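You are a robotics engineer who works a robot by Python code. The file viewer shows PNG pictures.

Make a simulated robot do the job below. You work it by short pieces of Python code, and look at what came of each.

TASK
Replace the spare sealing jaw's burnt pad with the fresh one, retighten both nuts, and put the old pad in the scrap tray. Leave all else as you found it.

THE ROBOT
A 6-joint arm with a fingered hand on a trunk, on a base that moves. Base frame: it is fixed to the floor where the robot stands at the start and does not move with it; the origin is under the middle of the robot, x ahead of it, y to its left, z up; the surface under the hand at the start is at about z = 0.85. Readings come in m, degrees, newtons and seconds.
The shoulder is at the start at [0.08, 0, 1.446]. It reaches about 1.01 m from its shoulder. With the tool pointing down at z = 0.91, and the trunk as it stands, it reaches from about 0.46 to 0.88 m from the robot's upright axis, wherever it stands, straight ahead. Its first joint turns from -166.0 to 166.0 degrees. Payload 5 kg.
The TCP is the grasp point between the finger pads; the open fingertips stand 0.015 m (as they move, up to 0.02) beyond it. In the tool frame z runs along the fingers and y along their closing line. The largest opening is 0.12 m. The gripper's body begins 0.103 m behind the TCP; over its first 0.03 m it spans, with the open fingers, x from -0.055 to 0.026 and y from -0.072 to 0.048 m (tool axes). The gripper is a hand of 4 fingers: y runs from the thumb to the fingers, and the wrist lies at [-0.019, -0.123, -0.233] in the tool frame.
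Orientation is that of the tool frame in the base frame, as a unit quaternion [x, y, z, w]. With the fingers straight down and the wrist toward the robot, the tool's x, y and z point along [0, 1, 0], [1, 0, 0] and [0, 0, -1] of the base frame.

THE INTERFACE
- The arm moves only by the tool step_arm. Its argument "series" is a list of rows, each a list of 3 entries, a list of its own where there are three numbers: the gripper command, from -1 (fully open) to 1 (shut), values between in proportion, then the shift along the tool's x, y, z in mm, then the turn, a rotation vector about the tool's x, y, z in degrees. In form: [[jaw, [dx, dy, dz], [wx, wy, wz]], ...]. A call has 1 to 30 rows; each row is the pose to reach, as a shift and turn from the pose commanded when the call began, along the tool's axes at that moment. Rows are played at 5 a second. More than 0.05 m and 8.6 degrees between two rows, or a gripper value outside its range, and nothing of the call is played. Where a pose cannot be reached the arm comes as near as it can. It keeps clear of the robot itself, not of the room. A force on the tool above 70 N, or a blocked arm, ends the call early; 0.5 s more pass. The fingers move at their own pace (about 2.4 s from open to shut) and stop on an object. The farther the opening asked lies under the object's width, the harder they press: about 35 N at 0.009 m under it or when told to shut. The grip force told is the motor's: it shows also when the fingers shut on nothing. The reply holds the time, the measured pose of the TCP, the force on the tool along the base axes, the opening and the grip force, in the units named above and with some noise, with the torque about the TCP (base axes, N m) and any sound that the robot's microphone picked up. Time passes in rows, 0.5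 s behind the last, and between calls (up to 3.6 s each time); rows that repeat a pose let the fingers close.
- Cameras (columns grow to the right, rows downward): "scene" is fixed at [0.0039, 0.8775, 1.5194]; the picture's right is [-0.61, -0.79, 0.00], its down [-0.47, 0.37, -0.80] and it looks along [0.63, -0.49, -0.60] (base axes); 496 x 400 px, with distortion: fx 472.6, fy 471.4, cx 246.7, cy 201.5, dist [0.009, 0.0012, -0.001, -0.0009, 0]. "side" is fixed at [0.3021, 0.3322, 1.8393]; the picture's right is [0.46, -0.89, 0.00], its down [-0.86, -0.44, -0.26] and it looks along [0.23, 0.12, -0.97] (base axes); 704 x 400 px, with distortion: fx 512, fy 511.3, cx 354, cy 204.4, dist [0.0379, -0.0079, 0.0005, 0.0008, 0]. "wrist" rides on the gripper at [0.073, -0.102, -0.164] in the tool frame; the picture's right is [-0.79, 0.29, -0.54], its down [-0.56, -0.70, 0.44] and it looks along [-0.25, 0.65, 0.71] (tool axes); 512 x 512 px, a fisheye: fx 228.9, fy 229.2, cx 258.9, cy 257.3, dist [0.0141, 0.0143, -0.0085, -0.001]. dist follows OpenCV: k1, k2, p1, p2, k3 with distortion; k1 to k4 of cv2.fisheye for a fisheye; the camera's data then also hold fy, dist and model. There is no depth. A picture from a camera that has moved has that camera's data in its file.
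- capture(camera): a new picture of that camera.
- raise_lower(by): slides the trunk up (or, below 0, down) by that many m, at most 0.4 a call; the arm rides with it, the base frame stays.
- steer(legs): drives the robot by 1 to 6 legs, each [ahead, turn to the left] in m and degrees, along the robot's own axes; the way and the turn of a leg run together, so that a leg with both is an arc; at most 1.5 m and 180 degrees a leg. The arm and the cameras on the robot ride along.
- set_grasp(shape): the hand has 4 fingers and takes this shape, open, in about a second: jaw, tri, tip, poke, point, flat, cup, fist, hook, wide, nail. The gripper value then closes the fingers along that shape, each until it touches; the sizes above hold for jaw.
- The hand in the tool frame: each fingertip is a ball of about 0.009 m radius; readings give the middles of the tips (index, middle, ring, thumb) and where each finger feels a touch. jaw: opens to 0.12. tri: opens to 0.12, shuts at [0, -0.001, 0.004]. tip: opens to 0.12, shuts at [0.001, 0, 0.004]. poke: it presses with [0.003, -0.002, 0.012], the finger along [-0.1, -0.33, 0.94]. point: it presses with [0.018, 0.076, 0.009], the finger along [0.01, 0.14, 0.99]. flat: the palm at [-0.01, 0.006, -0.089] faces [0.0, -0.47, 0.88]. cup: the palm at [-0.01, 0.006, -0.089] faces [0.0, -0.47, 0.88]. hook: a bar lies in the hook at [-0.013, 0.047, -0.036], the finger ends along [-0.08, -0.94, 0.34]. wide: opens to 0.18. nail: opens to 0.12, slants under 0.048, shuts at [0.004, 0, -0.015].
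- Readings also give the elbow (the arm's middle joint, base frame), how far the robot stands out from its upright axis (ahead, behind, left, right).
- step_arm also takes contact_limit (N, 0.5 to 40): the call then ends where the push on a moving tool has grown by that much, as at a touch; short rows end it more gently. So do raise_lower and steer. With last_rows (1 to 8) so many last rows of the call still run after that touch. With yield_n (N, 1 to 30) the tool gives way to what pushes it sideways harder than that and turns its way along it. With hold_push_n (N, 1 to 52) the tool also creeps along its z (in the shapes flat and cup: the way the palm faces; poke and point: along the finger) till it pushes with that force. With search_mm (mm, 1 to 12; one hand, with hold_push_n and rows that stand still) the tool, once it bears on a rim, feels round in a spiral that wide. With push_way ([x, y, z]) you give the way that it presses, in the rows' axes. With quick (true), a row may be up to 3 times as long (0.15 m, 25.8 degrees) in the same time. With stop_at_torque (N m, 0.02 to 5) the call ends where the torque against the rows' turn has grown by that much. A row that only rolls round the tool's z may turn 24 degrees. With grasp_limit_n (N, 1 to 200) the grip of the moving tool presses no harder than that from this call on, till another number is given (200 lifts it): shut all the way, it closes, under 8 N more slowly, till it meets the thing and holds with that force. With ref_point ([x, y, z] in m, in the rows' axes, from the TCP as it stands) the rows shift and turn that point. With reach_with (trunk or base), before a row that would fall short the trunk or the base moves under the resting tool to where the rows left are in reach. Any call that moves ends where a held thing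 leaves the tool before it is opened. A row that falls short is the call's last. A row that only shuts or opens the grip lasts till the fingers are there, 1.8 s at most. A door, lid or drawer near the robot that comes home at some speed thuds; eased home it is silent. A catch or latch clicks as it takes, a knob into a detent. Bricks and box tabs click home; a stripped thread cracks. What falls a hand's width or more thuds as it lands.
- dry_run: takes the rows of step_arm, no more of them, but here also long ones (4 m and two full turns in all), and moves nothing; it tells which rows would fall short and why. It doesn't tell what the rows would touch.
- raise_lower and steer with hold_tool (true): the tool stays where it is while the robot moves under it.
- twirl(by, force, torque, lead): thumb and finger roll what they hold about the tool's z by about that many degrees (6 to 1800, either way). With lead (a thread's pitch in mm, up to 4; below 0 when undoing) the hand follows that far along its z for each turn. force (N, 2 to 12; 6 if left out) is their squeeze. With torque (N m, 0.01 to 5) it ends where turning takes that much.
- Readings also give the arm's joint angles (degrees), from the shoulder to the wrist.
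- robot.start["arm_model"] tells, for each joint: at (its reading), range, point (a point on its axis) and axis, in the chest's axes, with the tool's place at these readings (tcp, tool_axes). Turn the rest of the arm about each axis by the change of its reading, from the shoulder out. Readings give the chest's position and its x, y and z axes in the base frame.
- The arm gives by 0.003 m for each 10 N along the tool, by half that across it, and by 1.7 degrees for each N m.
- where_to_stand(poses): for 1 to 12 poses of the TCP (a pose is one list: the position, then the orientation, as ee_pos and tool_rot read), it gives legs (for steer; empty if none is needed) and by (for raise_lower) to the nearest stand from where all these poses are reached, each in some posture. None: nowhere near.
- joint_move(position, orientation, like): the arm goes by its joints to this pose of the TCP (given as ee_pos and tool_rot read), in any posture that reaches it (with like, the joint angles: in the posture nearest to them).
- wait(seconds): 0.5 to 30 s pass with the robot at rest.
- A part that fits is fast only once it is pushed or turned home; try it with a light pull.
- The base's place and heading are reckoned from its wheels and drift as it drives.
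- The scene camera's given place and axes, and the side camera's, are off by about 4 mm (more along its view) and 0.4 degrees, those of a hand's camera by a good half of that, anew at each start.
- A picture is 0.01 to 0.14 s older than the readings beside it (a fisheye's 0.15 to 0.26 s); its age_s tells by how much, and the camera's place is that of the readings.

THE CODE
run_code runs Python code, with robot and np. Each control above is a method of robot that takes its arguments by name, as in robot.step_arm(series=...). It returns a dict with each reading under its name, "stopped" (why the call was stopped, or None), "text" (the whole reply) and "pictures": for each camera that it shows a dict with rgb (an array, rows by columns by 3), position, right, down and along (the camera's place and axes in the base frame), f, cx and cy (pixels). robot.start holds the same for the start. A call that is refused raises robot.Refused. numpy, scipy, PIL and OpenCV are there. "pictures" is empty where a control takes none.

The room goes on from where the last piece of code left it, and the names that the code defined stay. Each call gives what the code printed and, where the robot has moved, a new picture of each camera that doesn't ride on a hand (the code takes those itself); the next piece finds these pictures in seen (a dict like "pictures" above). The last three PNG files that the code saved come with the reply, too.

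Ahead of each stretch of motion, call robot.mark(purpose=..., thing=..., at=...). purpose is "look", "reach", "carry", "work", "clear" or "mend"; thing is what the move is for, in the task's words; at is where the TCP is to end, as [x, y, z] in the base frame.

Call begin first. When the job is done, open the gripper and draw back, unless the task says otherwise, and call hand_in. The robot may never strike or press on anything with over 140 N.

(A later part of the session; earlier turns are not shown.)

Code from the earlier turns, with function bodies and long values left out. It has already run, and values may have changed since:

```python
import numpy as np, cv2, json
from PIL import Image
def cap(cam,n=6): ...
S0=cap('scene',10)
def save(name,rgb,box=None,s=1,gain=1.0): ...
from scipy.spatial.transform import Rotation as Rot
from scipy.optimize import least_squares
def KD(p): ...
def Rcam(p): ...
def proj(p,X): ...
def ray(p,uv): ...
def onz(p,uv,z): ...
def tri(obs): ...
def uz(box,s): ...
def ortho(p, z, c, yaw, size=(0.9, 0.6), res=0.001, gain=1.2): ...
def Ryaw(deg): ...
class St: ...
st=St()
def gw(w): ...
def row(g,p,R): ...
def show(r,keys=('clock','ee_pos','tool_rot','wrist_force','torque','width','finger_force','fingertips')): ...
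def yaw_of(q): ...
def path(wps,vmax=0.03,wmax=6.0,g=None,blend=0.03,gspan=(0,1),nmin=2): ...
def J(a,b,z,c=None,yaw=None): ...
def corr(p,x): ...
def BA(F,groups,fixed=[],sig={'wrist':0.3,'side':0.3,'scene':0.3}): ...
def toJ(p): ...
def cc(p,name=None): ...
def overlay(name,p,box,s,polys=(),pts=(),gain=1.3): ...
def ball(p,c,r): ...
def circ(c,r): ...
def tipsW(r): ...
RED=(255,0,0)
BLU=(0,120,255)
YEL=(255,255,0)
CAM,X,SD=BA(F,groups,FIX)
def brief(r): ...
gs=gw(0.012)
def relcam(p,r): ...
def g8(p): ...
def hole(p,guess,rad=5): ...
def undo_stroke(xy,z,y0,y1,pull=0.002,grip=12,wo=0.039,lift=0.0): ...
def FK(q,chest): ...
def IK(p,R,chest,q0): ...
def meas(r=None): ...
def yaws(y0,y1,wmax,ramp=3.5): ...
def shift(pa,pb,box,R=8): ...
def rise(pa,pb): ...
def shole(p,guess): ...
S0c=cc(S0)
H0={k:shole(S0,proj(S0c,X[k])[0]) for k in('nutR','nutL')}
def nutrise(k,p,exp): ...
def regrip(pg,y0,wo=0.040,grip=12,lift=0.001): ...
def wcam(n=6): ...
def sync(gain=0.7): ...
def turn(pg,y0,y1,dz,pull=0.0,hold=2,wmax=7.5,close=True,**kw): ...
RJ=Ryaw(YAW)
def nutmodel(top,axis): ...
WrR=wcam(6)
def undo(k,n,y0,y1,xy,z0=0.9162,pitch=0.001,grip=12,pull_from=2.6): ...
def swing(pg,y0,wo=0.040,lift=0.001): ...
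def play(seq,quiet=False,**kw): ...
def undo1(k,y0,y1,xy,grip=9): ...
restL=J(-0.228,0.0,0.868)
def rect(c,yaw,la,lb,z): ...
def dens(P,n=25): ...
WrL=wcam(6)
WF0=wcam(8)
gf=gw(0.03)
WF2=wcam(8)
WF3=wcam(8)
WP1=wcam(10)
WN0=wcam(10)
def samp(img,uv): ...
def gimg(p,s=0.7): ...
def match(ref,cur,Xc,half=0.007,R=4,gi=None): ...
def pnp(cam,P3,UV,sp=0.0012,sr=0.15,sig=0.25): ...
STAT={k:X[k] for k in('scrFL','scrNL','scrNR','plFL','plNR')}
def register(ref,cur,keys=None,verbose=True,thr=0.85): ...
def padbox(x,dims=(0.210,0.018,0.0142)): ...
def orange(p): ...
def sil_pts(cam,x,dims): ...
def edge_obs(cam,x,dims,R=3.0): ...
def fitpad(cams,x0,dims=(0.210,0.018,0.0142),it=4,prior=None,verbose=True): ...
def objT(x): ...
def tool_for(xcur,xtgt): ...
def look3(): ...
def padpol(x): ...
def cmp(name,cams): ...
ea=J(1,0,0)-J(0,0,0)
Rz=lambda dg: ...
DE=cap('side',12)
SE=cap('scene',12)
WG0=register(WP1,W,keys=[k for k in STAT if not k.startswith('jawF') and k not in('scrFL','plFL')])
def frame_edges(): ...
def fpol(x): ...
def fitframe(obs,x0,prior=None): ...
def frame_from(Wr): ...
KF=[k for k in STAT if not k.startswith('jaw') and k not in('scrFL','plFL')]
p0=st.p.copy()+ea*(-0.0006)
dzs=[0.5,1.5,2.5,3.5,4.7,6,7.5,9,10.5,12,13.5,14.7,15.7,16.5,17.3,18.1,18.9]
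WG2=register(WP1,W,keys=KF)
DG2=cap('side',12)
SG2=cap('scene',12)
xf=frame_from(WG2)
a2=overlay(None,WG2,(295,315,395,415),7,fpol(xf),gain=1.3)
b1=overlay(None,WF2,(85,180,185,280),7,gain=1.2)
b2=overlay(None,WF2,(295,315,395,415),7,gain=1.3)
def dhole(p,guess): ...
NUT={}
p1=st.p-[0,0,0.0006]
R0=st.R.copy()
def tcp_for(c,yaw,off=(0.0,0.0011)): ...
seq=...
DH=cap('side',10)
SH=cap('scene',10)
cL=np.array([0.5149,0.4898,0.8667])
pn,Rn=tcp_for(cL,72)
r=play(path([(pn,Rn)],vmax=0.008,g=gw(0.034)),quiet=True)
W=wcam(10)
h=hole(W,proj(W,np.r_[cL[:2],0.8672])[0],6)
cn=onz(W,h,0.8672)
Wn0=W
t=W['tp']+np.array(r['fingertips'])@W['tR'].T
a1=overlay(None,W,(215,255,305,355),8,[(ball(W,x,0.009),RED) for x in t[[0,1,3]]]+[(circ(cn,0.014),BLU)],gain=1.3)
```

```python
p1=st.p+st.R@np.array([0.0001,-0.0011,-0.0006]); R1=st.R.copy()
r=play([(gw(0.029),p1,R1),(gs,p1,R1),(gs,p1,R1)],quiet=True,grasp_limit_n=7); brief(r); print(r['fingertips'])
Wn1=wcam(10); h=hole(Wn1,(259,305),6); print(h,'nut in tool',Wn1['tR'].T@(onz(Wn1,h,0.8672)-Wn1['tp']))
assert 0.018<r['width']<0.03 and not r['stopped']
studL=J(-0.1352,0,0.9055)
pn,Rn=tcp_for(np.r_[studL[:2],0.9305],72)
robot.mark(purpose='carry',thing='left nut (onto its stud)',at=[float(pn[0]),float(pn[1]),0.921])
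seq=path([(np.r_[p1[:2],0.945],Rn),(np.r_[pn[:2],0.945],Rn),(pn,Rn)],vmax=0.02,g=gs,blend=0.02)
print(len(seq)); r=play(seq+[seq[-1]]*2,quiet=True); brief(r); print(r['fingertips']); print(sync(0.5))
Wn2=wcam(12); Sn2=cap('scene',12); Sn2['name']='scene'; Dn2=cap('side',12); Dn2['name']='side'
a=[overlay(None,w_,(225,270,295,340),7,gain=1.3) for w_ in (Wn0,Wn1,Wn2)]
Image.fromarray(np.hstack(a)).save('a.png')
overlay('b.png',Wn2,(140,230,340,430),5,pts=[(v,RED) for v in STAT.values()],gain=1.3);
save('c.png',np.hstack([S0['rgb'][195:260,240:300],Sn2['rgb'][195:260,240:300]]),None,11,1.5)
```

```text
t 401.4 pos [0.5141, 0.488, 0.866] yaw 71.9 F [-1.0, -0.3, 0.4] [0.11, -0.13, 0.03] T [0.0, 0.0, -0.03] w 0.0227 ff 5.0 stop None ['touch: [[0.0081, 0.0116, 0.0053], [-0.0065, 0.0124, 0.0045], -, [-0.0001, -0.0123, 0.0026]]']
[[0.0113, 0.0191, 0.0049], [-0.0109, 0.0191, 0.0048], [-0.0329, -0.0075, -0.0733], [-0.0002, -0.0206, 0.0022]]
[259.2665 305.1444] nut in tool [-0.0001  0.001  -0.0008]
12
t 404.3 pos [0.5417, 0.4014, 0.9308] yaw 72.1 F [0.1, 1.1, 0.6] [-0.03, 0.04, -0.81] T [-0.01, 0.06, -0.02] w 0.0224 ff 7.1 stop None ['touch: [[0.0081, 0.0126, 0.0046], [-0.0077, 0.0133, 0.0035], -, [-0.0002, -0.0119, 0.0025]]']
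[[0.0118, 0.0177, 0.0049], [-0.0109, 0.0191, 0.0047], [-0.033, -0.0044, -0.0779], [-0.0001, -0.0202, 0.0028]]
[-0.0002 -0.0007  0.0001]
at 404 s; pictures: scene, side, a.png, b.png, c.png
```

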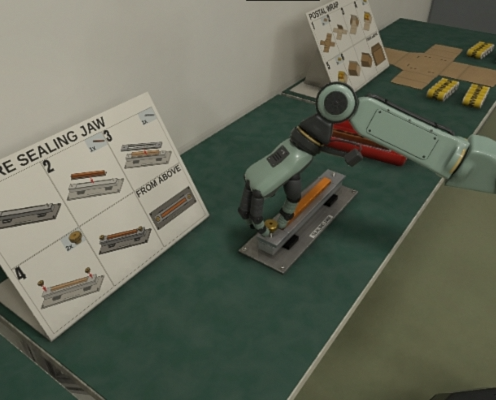

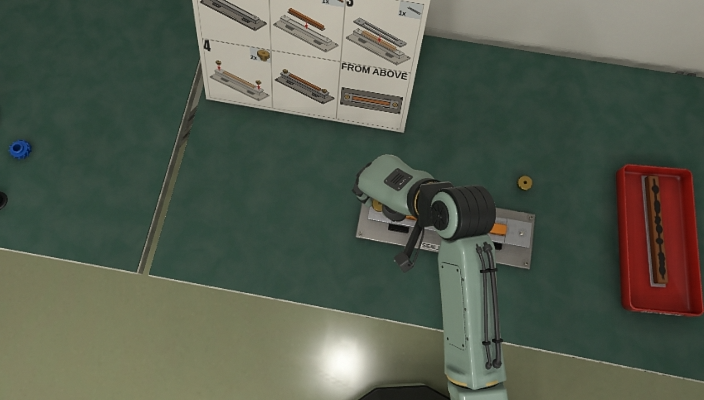

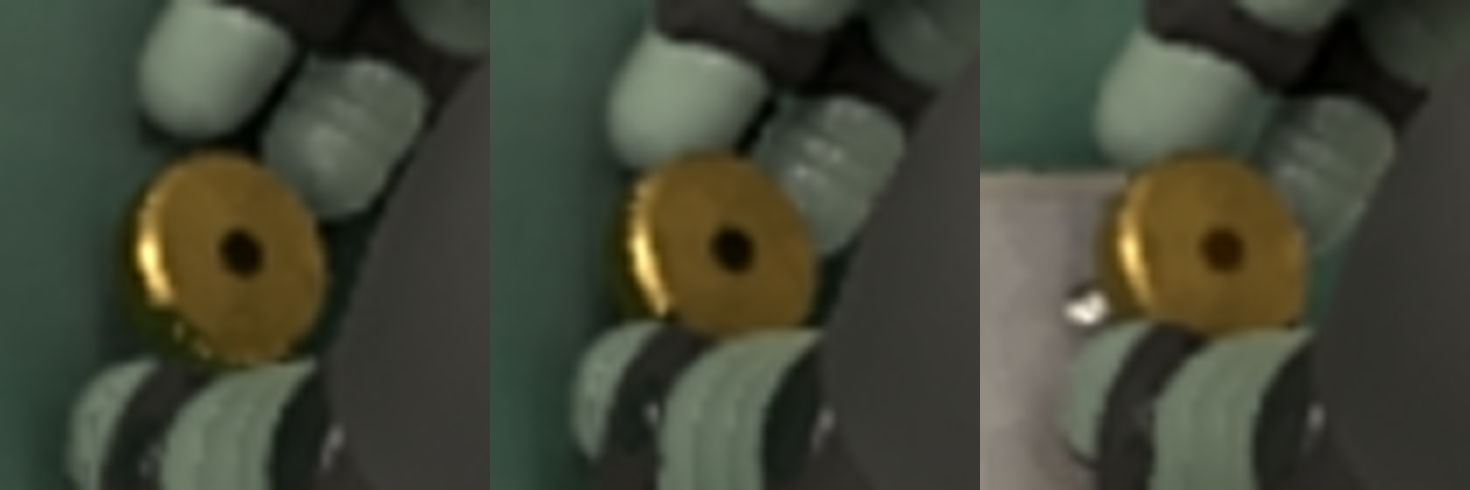

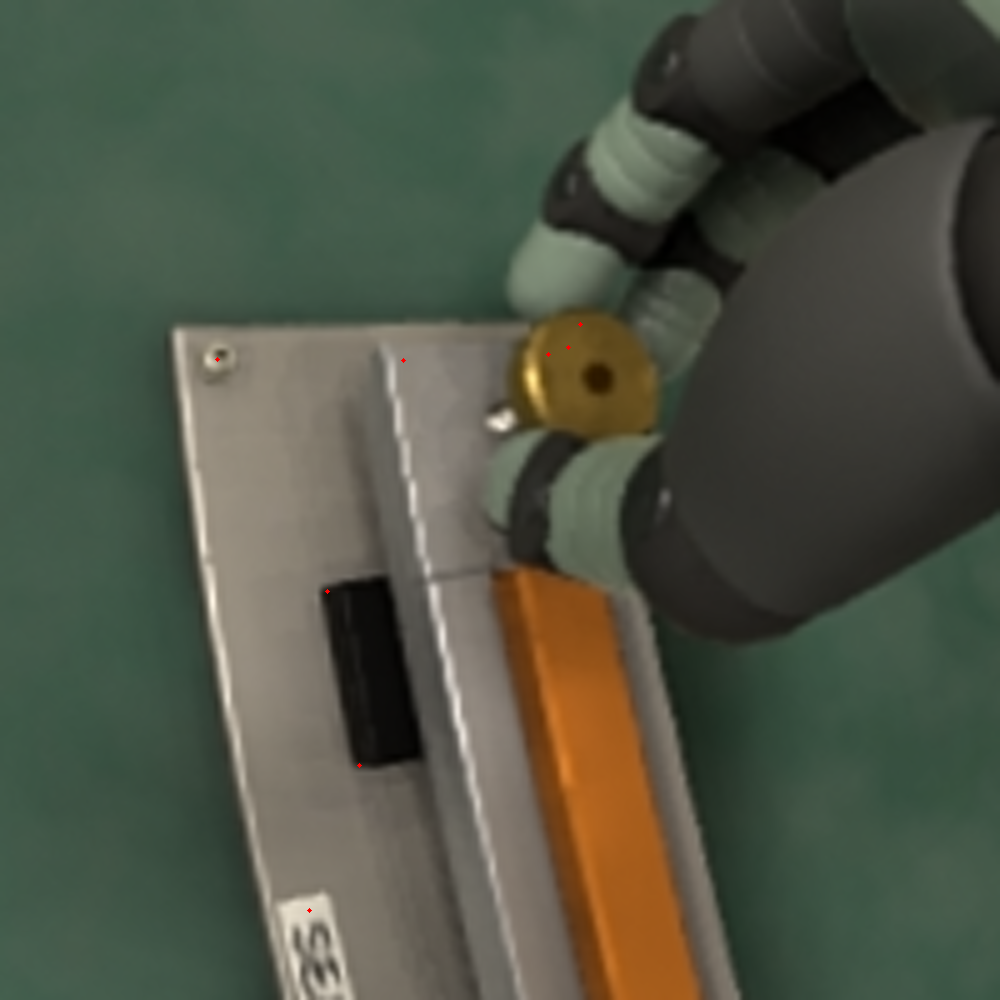

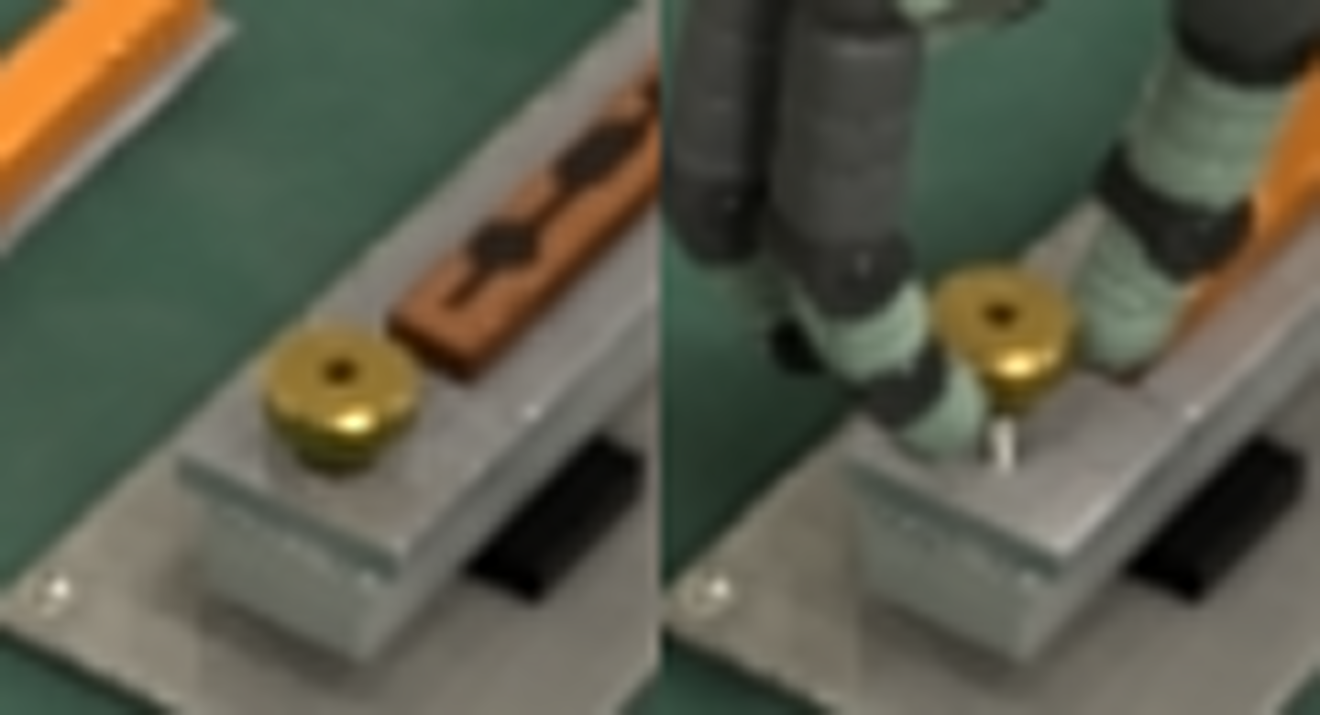

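```python
STAT.update({'plNL':X['plNL']})
def nutpose(k,Wc,Sc_,keys,ref=None,zg=0.931):
    Wr=register(ref or WP1,Wc,keys=keys,thr=0.75)
    h=hole(Wr,(259,305),6)
    bias=H0[k]-proj(S0c,X[k])[0]
    hs=shole(Sc_,proj(S0c,np.r_[X[k][:2],zg])[0]+bias)-bias
    f=lambda P_: np.r_[(proj(Wr,P_)[0]-h)/0.3,(proj(S0c,P_)[0]-hs)/0.15]
    o=least_squares(f,np.r_[X[k][:2],zg],x_scale=0.001); P_=o.x
    print('top rel stud mm (x,y), z',np.round((P_[:2]-X[k][:2])*1000,2),round(P_[2],4),'res',np.round(o.fun,1),'| wrist only at tool z -0.8:',np.round((onz(Wr,h,Wr['position'][2]-0.1639+0.0008)[:2]-X[k][:2])*1000,2),'| scene',np.round(nutrise(k,Sc_,(zg-0.9162)*1000),2))
    return P_,Wr
PL,Wr=nutpose('nutL',Wn2,Sn2,['scrNL','plNL','lab1','blk1','blk2'])
print(Wr['position'],Wn2['position'])
overlay('b.png',Wr,(215,270,295,340),14,nutmodel(PL,np.array([0,0,1.]))+[(circ(J(-.1352,0,0.8968),0.003),YEL),(circ(J(-.1352,0,0.9055),0.003),YEL)],gain=1.4);
```

```text
reg n 5 shift mm [ 0.71  0.26 -1.35] rot [ 0.02 -0.01  0.03] rms 0.23
top rel stud mm (x,y), z [ 0.99 -0.32] 0.9291 res [-0.8  0.1 -0.6 -0.7] | wrist only at tool z -0.8: [ 1.34 -0.15] | scene [13.49  0.12]
[0.4399 0.3281 1.0921] [0.4392 0.3279 1.0934]
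at 404 s; pictures: b.png
```

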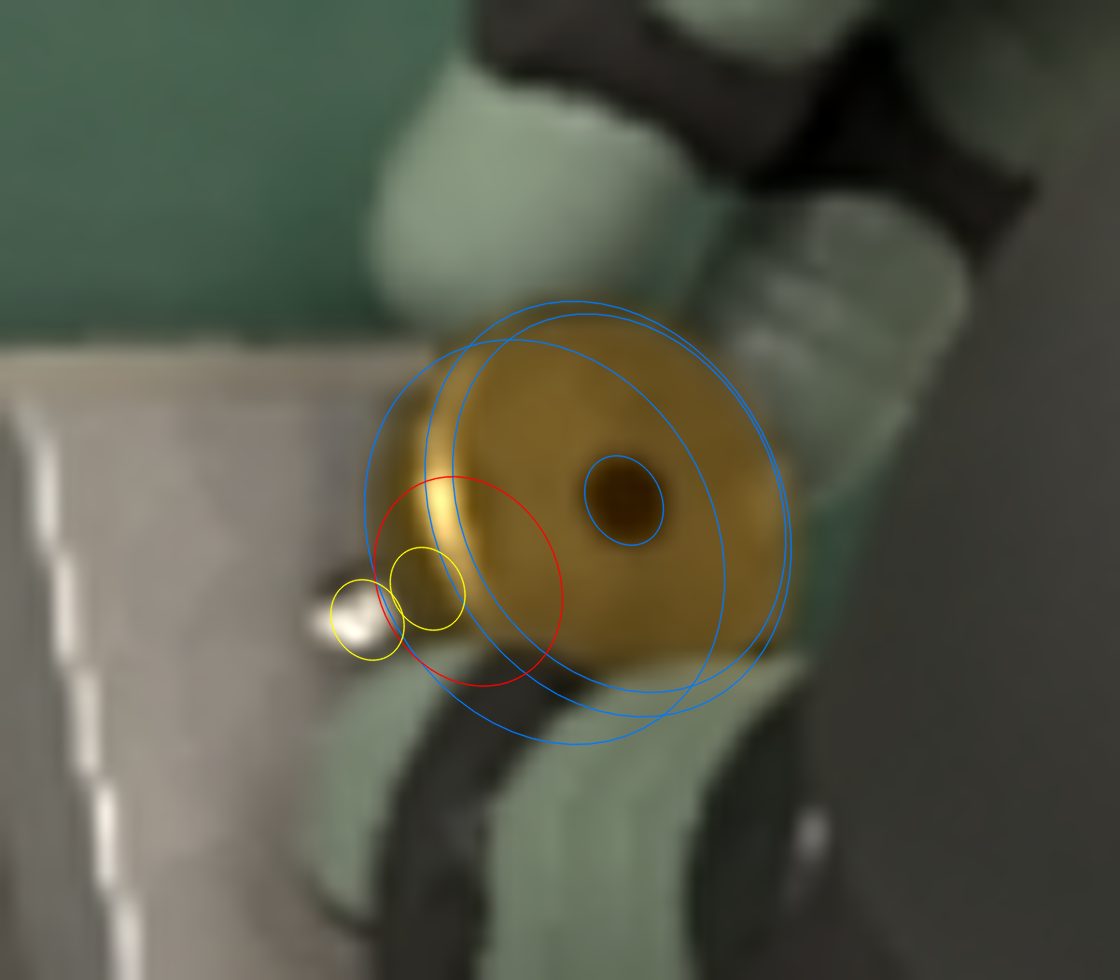

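```python
p0=st.p+np.array([-0.0007,0.0003,0]); R0=st.R.copy()
dzs=[0.8,2,3,4,5,6,7,8,8.8,9.6,10.4,11.2,12]
r=play([(gs,p0-[0,0,dz*0.001],R0) for dz in dzs],quiet=True,contact_limit=3); brief(r); print(st.p)
Wn3=wcam(12); Sn3=cap('scene',12); Sn3['name']='scene'
PL,Wr=nutpose('nutL',Wn3,Sn3,['scrNL','plNL','lab1','blk1','blk2'],zg=st.p[2])
a=[overlay(None,w_,(225,270,295,340),9,gain=1.3) for w_ in (Wn2,Wn3)]
Image.fromarray(np.hstack(a)).save('a.png')
save('c.png',np.hstack([S0['rgb'][195:260,240:300],Sn3['rgb'][195:260,240:300]]),None,11,1.5)
```

```text
t 407.6 pos [0.5409, 0.4025, 0.9211] yaw 72.1 F [-0.4, 0.1, 0.7]  T [0.02, 0.0, -0.02] w 0.0227 ff 6.4 stop stopped in row 13: the force on the tool changed by as much as was asked; the commanded pose now lies on the row's line, as far along as the tool got ['touch: [[0.0075, 0.0119, 0.0036], [-0.0082, 0.0115, 0.0039], -, [0.0004, -0.0121, 0.0031]]', "stopped in row 13: the force on the tool changed by as much as was asked; the commanded pose now lies on the row's line, as far along as the tool got"]
[0.5399 0.4023 0.9212]
reg n 5 shift mm [ 0.89 -0.61 -0.93] rot [ 0.05 -0.03  0.02] rms 0.25
top rel stud mm (x,y), z [ 0.19 -0.04] 0.9205 res [-0.7  0.1 -0.5 -0.6] | wrist only at tool z -0.8: [0.7  0.25] | scene [ 4.16 -0.03]
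at 408 s; pictures: scene, side, a.png, c.png
```

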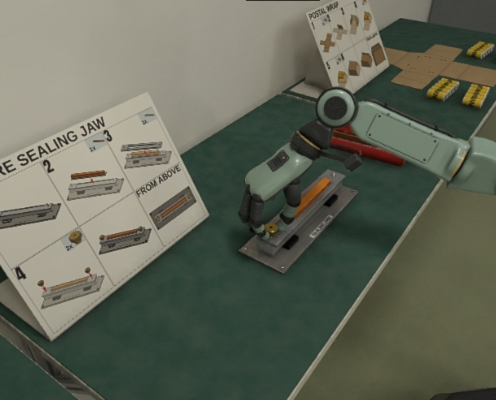

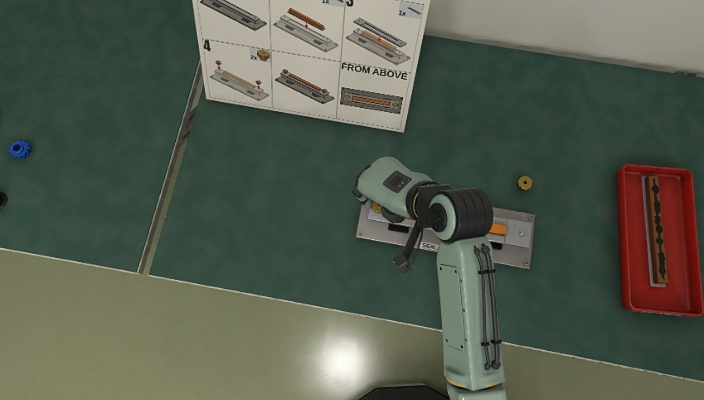

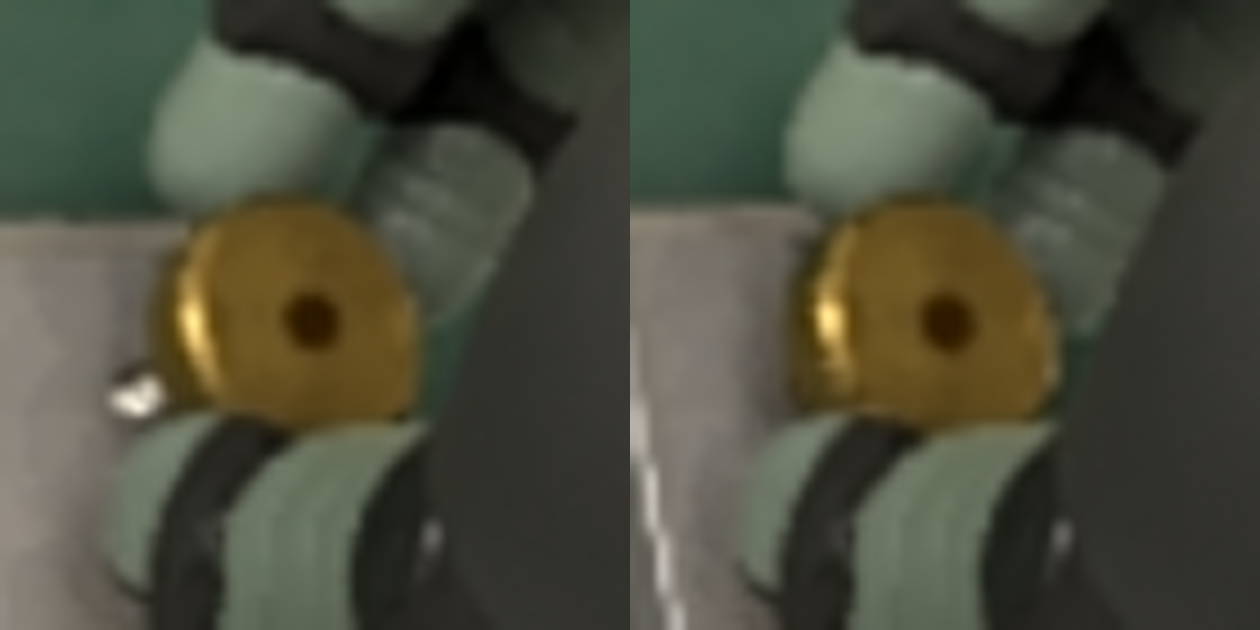

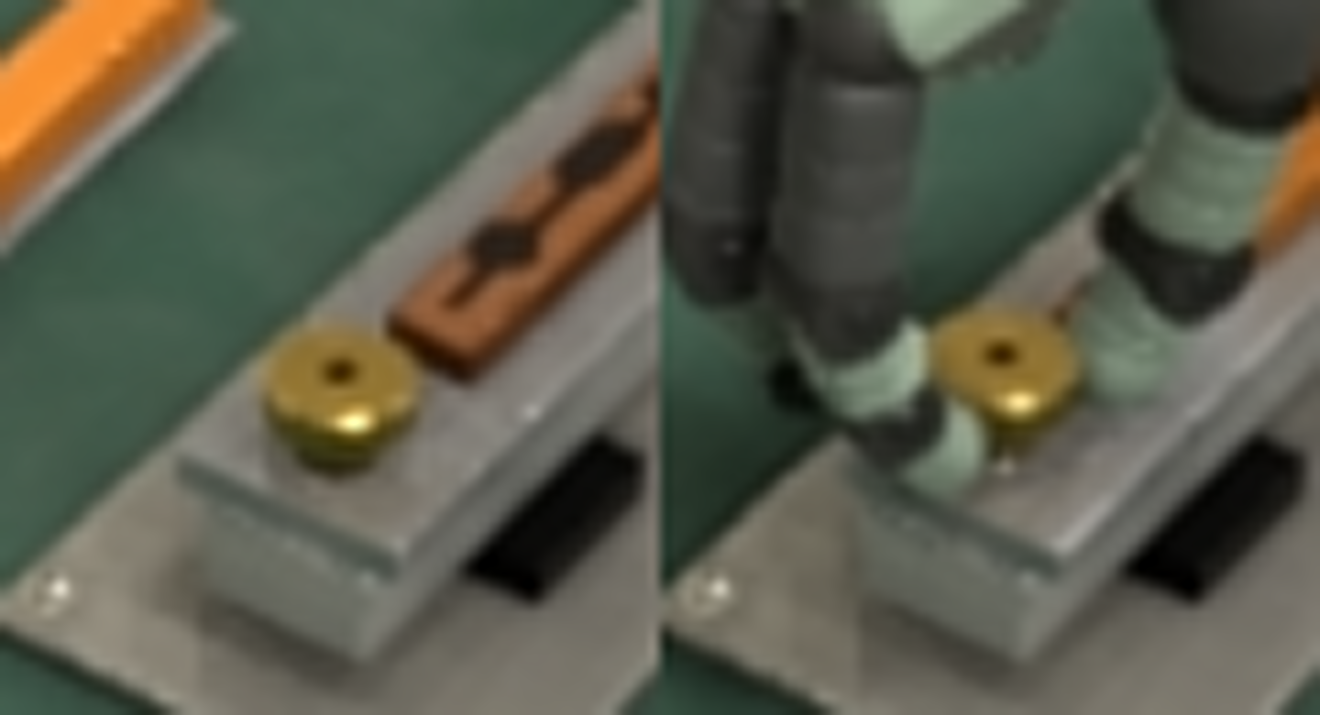

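```python
OFF=(0.0,0.0010)
def at(c,z,y): return tcp_for(np.r_[c[:2],z],y,OFF)
def tstroke(c,z,y0,y1,dz,close=True,wmax=7.0,hold=1,pre=0.0,wo=0.033,**kw):
    seq=[(gw(wo),*at(c,z,y0)),(gs,*at(c,z,y0))] if close else []
    for y in yaws(y0,y1,wmax):
        f=(y-y0)/(y1-y0); seq.append((gs,*at(c,z+dz*f+pre*min(1,f*8),y)))
    seq+=[seq[-1]]*hold
    return play(seq,quiet=True,**kw)
cLs=st.p+st.R@np.array([0,0.001,0]); print(cLs)
robot.mark(purpose='work',thing='left nut (screw on)',at=[0.5415,0.402,0.9165])
r=tstroke(cLs,st.p[2],72,-42,-0.0003,close=False,wmax=5,pre=-0.0009,hold=2,contact_limit=12); brief(r)
W=wcam(10); h=hole(W,(259,305),6); print(h)
a=[overlay(None,w_,(215,260,305,350),7,gain=1.6) for w_ in (Wn3,W)]
Image.fromarray(np.hstack(a)).save('a.png')
```

```text
[0.5402 0.4033 0.9212]
t 413.7 pos [0.5396, 0.4026, 0.9203] yaw -41.8 F [1.2, 2.1, 1.3] [1.59, 1.5, 0.6] T [0.01, 0.01, 0.03] w 0.0215 ff 6.6 stop None ['touch: [[0.0077, 0.0142, 0.0049], [-0.0082, 0.0118, 0.004], -, [0.0012, -0.0119, 0.0032]]']
[259.0463 304.4979]
at 414 s; pictures: scene, side, a.png
```

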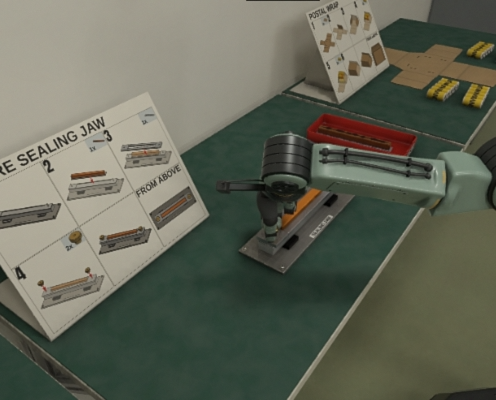

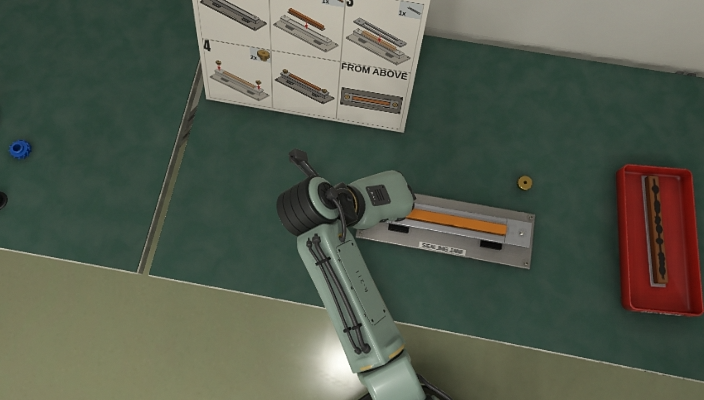

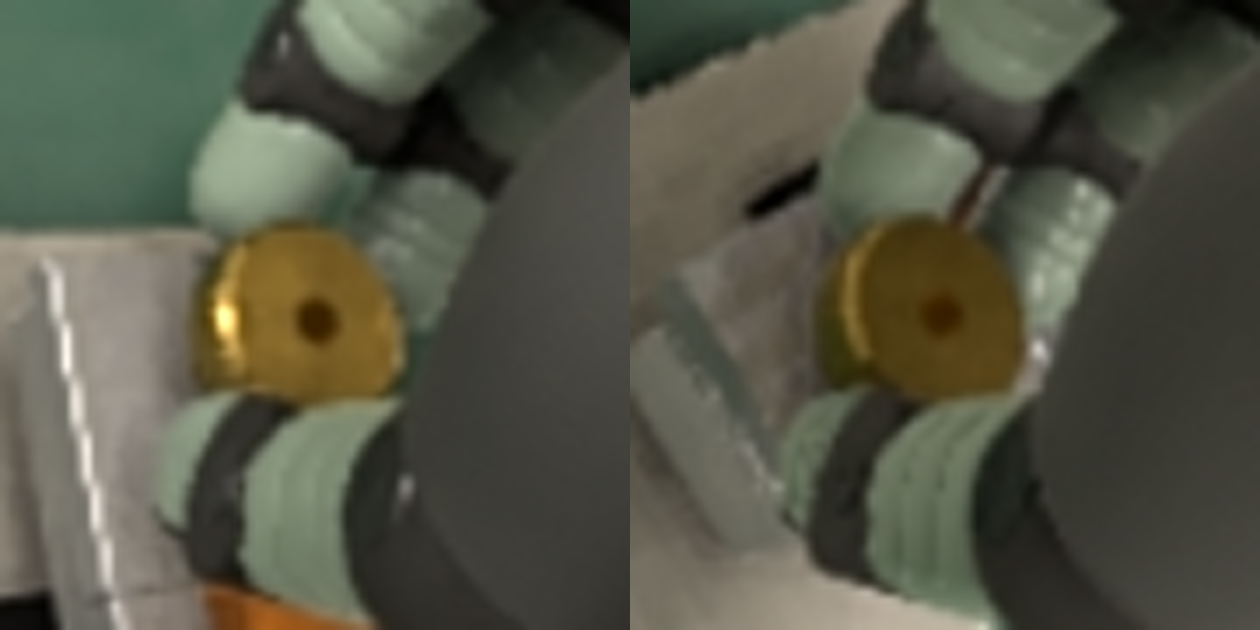

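```python
def back(c,z,y0,wo=0.035,lift=0.0025,gain=0.25):
    p0=st.p.copy(); R0=st.R; yc=yaw_of(Rot.from_matrix(st.R).as_quat()); z0=p0[2]
    seq=[(gw(wo-0.004),p0+[0,0,lift*0.3],R0),(gw(wo),p0+[0,0,lift],R0)]
    e0=p0-at(c,z0,yc)[0]
    for y in yaws(yc,y0,12,3):
        f=(y-yc)/(y0-yc); p,R=at(c,(z0+lift)+(z-z0-lift)*f**3,y); seq.append((gw(wo+0.003*np.sin(np.pi*f)),p+e0*(1-f),R))
    r=play(seq,quiet=True); e=sync(gain); return r,e
cLs=cLs+np.array([0.0006,0.0003,0]); hgt={'nutL':4.2}
def screw(k,c,n,y0,y1,grip=9,stop=0.12):
    for i in range(n):
        z=0.9162+hgt[k]*0.001+0.0002
        r,e=back(c,z,y0)
        S=cap('scene',8); st.S=S; ri=nutrise(k,S,hgt[k]); print('back: off',np.round(e*1000,1),'F',r['wrist_force'],'rise',np.round(ri,2),'expected %.2f'%hgt[k], [l_ for l_ in r['text'].split('\n') if l_.startswith('touch')])
        if r['stopped']: brief(r); return 'stopped'
        if ri[0]>hgt[k]+0.8: return 'not sinking'
        r=tstroke(c,z,y0,y1,-0.0003,pre=-0.0006,grasp_limit_n=grip,contact_limit=16,stop_at_torque=stop,hold=0); brief(r)
        yn=yaw_of(r['tool_rot']); hgt[k]-=abs(y0-yn)/360
        if r['stopped']: return 'stop'
    return 'ok'
hgt['nutL']=4.0
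print(screw('nutL',cLs,2,72,-42))
save('c.png',np.hstack([S0['rgb'][195:260,240:300],st.S['rgb'][195:260,240:300]]),None,11,1.5)
```

```text
back: off [ 1.5 -2.  -0.9] F [1.1, 0.6, -0.8] rise [3.63 0.06] expected 4.00 []
t 422.9 pos [0.5421, 0.4029, 0.9178] yaw -41.9 F [0.6, -1.3, 0.4]  T [-0.01, -0.01, 0.03] w 0.0214 ff 9.0 stop None ['touch: [[0.0066, 0.0117, 0.0038], [-0.0092, 0.0121, 0.0051], -, [0.0006, -0.0133, 0.0033]]']
back: off [ 0.9 -0.1 -0.8] F [0.6, 0.1, 0.9] rise [3.37 0.06] expected 3.68 []
t 434.0 pos [0.5419, 0.4039, 0.9187] yaw -42.1 F [1.7, -0.5, 1.5]  T [-0.05, 0.0, 0.02] w 0.0196 ff 9.0 stop None ['touch: [[0.0068, 0.0127, 0.0047], [-0.0069, 0.0124, 0.0046], -, [-0.0014, -0.0128, 0.0038]]']
ok
at 434 s; pictures: scene, side, c.png
```

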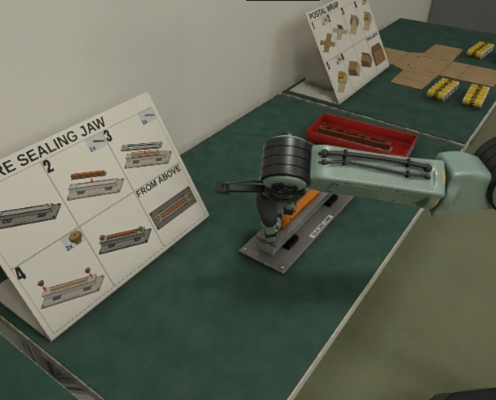

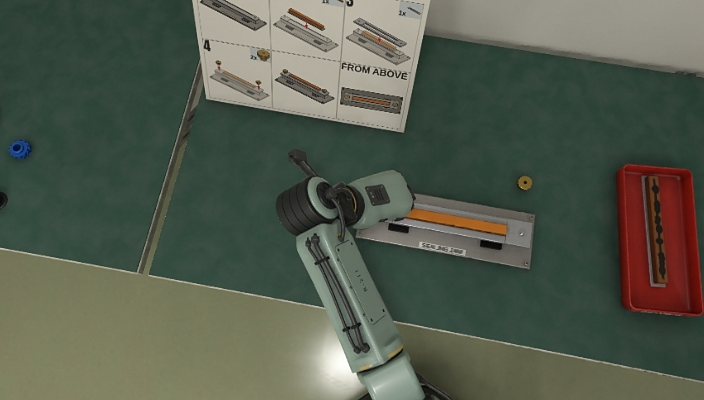

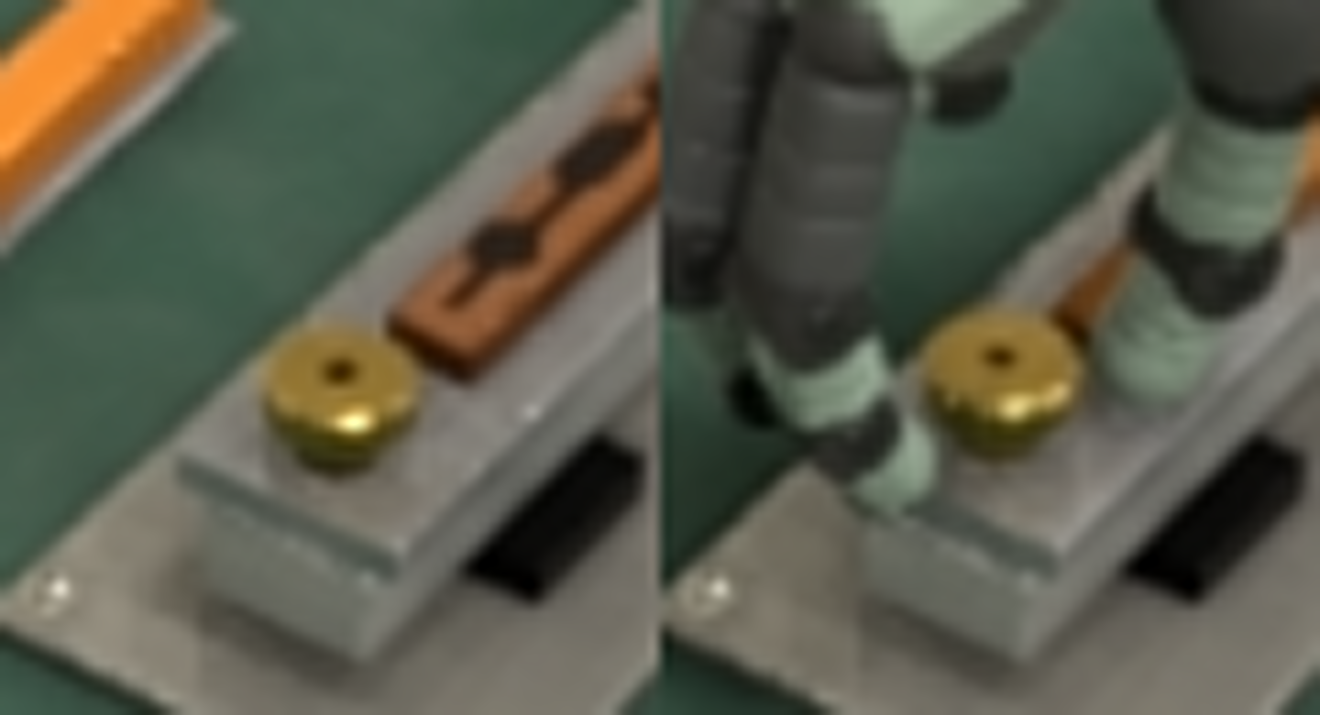

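```python
hgt['nutL']=3.15; cLs=np.array([0.5412,0.4030,0])
print(screw('nutL',cLs,7,72,-42))
save('c.png',np.hstack([S0['rgb'][195:260,240:300],st.S['rgb'][195:260,240:300]]),None,11,1.5)
```

```text
back: off [ 1.  -0.7 -0.2] F [0.5, -0.5, -0.4] rise [ 3.38 -0.04] expected 3.15 []
t 442.0 pos [0.5407, 0.4012, 0.9188] yaw 15.7 F [-0.1, -0.7, 0.6]  T [0.0, 0.03, -0.04] w 0.0195 ff 8.0 stop stopped in row 13: the torque grew by the amount asked; the commanded pose is now the measured one ['touch: [[0.0083, 0.0124, 0.005], [-0.0078, 0.0126, 0.0038], -, [0.0003, -0.0122, 0.0038]]', 'stopped in row 13: the torque grew by the amount asked; the commanded pose is now the measured one']
stop
at 442 s; pictures: scene, side, c.png
```

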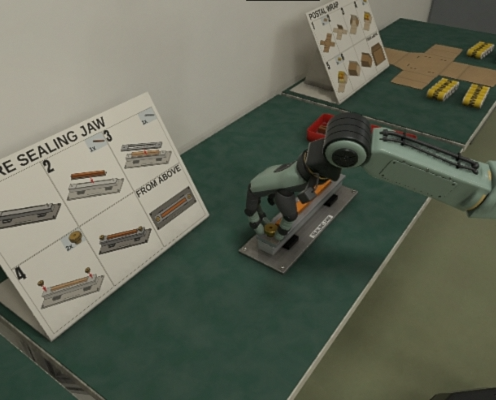

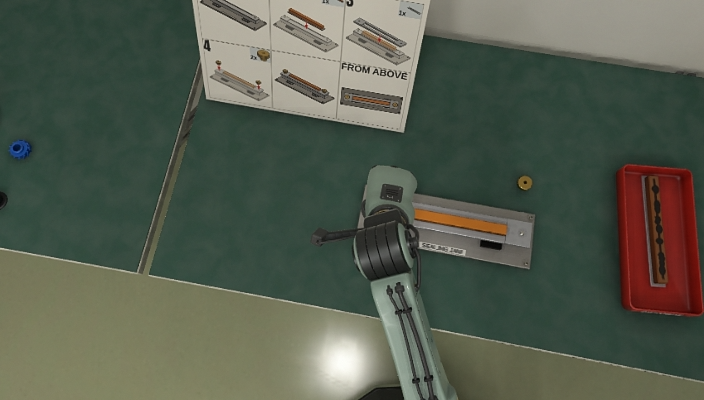

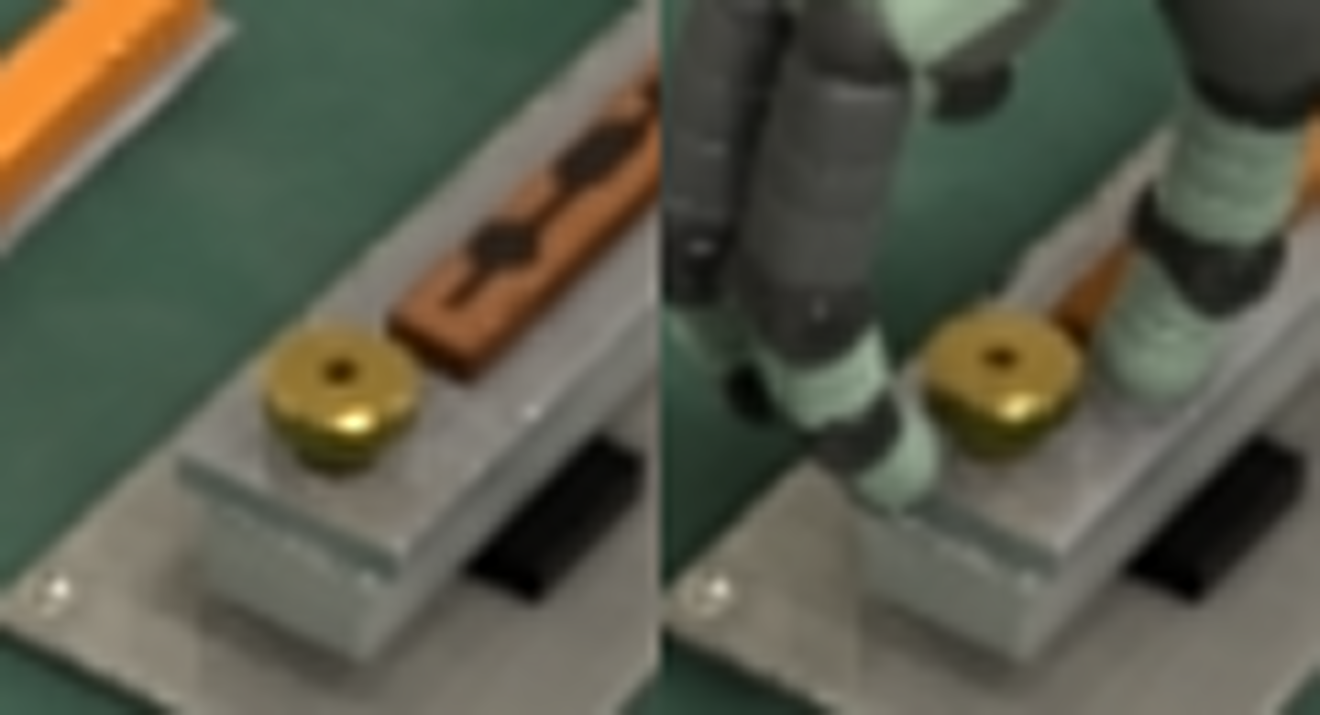

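```python
def shole(p,guess):
    g=np.asarray(p['rgb'],np.float32)[...,:2].sum(2); U=30
    up=cv2.resize(g[int(guess[1])-8:int(guess[1])+9,int(guess[0])-8:int(guess[0])+9],None,fx=U,fy=U,interpolation=cv2.INTER_LANCZOS4)
    dog=cv2.GaussianBlur(up,(0,0),0.7*U)-cv2.GaussianBlur(up,(0,0),1.4*U)
    c=(np.array(guess)-[int(guess[0])-8,int(guess[1])-8]+0.5)*U-0.5
    yy,xx=np.mgrid[:17*U,:17*U]; dog[np.hypot(xx-c[0],yy-c[1])>1.7*U]=1e9
    v,u=np.unravel_index(dog.argmin(),dog.shape)
    return np.array([(u+.5)/U-.5+int(guess[0])-8,(v+.5)/U-.5+int(guess[1])-8])
H0={k:shole(S0,proj(S0c,X[k])[0]) for k in('nutR','nutL')}
print(nutrise('nutL',Sn3,4),nutrise('nutL',st.S,3.3))
c_=st.p+st.R@np.array([0,0.001,0]); y_=yaw_of(Rot.from_matrix(st.R).as_quat()); print(c_,y_)
r=tstroke(cLs,st.p[2],y_,-42,-0.0002,close=False,pre=-0.0003,wmax=6,hold=2,contact_limit=16,stop_at_torque=0.22); brief(r)
hgt['nutL']=2.95
if not r['stopped']: print(screw('nutL',cLs,2,72,-42,stop=0.22))
```

```text
(4.157269424672523, -0.03131231941696999) (3.289781638041028, -0.012300412554115093)
[0.541  0.4027 0.9183] 15.7675384178116
t 445.5 pos [0.5409, 0.403, 0.9186] yaw -41.6 F [1.9, -1.3, -0.5] [1.05, -1.67, 0.67] T [0.0, -0.02, 0.03] w 0.0207 ff 7.8 stop None ['touch: [[0.0083, 0.0125, 0.0036], [-0.0079, 0.012, 0.0044], -, [-0.0006, -0.0117, 0.0027]]']
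back: off [0.4 0.9 1.2] F [0.3, 0.2, 0.3] rise [2.94 0.02] expected 2.95 []
t 454.6 pos [0.5409, 0.4038, 0.9179] yaw -41.7 F [-1.0, -0.1, -0.4]  T [0.02, 0.02, 0.04] w 0.0205 ff 6.6 stop None ['touch: [[0.0067, 0.0131, 0.0036], [-0.0085, 0.0129, 0.0039], -, [0.0007, -0.0125, 0.0042]]']
back: off [ 1.   0.3 -0.2] F [-0.2, 0.3, 0.7] rise [2.59 0.04] expected 2.63 []
t 463.5 pos [0.5412, 0.4039, 0.9192] yaw -41.6 F [1.1, -4.3, 0.2]  T [-0.01, -0.01, 0.0] w 0.0212 ff 8.9 stop None ['touch: [[0.0082, 0.0129, 0.0054], [-0.0084, 0.0136, 0.0038], -, [-0.0006, -0.013, 0.0041]]']
ok
at 464 s; pictures: scene, side
```

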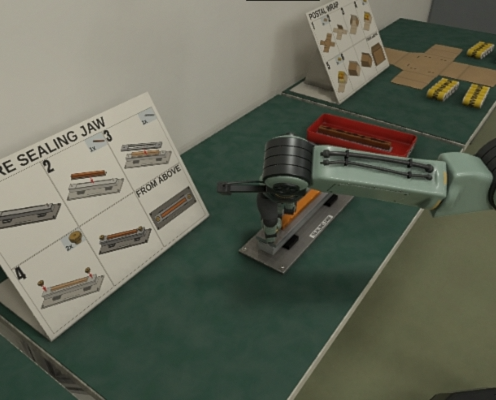

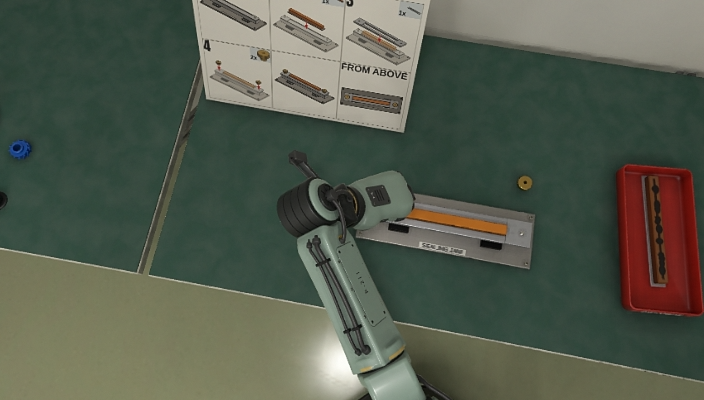

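```python
cLs=np.array([0.5411,0.4024,0])
print(screw('nutL',cLs,6,72,-42,stop=0.22), hgt)
save('c.png',np.hstack([S0['rgb'][195:260,240:300],st.S['rgb'][195:260,240:300]]),None,11,1.5)
```

```text
back: off [-0.3  1.6  1.3] F [-0.2, 0.8, 0.1] rise [ 2.34 -0.03] expected 2.32 []
t 472.8 pos [0.5397, 0.4045, 0.9185] yaw -41.9 F [0.9, 2.7, 1.4]  T [0.03, 0.04, 0.02] w 0.0199 ff 8.8 stop None ['touch: [[0.0078, 0.0125, 0.0049], [-0.0084, 0.013, 0.0037], -, [0.0001, -0.012, 0.003]]']
back: off [-0.7  0.6  0.5] F [0.4, -0.2, -0.5] rise [2.08 0.  ] expected 2.00 []
t 482.0 pos [0.5404, 0.4029, 0.9176] yaw -41.9 F [-0.1, 2.8, 0.9]  T [0.01, -0.01, 0.03] w 0.0211 ff 9.1 stop None ['touch: [[0.0071, 0.0121, 0.0044], [-0.0099, 0.0159, 0.0044], -, [0.0014, -0.0134, 0.0027]]']
back: off [ 0.4 -0.8  0.7] F [1.4, 0.1, 0.2] rise [1.72 0.06] expected 1.69 []
t 492.0 pos [0.5413, 0.4047, 0.9181] yaw -41.8 F [1.2, 1.2, 1.0]  T [-0.1, -0.06, 0.09] w 0.0203 ff 9.1 stop None ['touch: [[0.0074, 0.0126, 0.0049], [-0.01, 0.0179, 0.0064], -, [0.0, -0.0124, 0.0029]]']
back: off [ 0.6 -0.1 -0.4] F [-0.5, -0.5, 0.4] rise [1.55 0.06] expected 1.37 []
t 501.4 pos [0.5394, 0.4026, 0.9164] yaw -41.9 F [-0.5, -0.2, 2.4]  T [-0.12, -0.06, 0.07] w 0.0208 ff 8.8 stop None ['touch: [[0.008, 0.012, 0.0031], [-0.01, 0.0197, 0.0058], -, [0.0003, -0.0122, 0.0026]]']
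back: off [ 0.2 -0.4  0.8] F [-0.4, 0.1, 0.0] rise [ 1.21 -0.01] expected 1.05 []
t 510.5 pos [0.5407, 0.4033, 0.9174] yaw -41.9 F [2.7, -0.4, 1.3]  T [-0.06, -0.06, 0.07] w 0.0193 ff 8.9 stop None ['touch: [[0.0069, 0.0122, 0.0054], [-0.0107, 0.0181, 0.0052], -, [0.0005, -0.0121, 0.0027]]']
back: off [0.2 1.6 0.7] F [-0.7, 0.7, 0.1] rise [0.95 0.02] expected 0.74 []
t 520.8 pos [0.5412, 0.4028, 0.9167] yaw -41.7 F [1.1, 1.2, 2.6]  T [-0.13, -0.1, 0.14] w 0.0213 ff 9.4 stop None ['touch: [[0.0074, 0.0116, 0.005], [-0.0106, 0.0208, 0.0043], -, [0.0014, -0.012, 0.004]]']
ok {'nutL': np.float64(0.42043260359783624)}
at 521 s; pictures: scene, side, c.png
```

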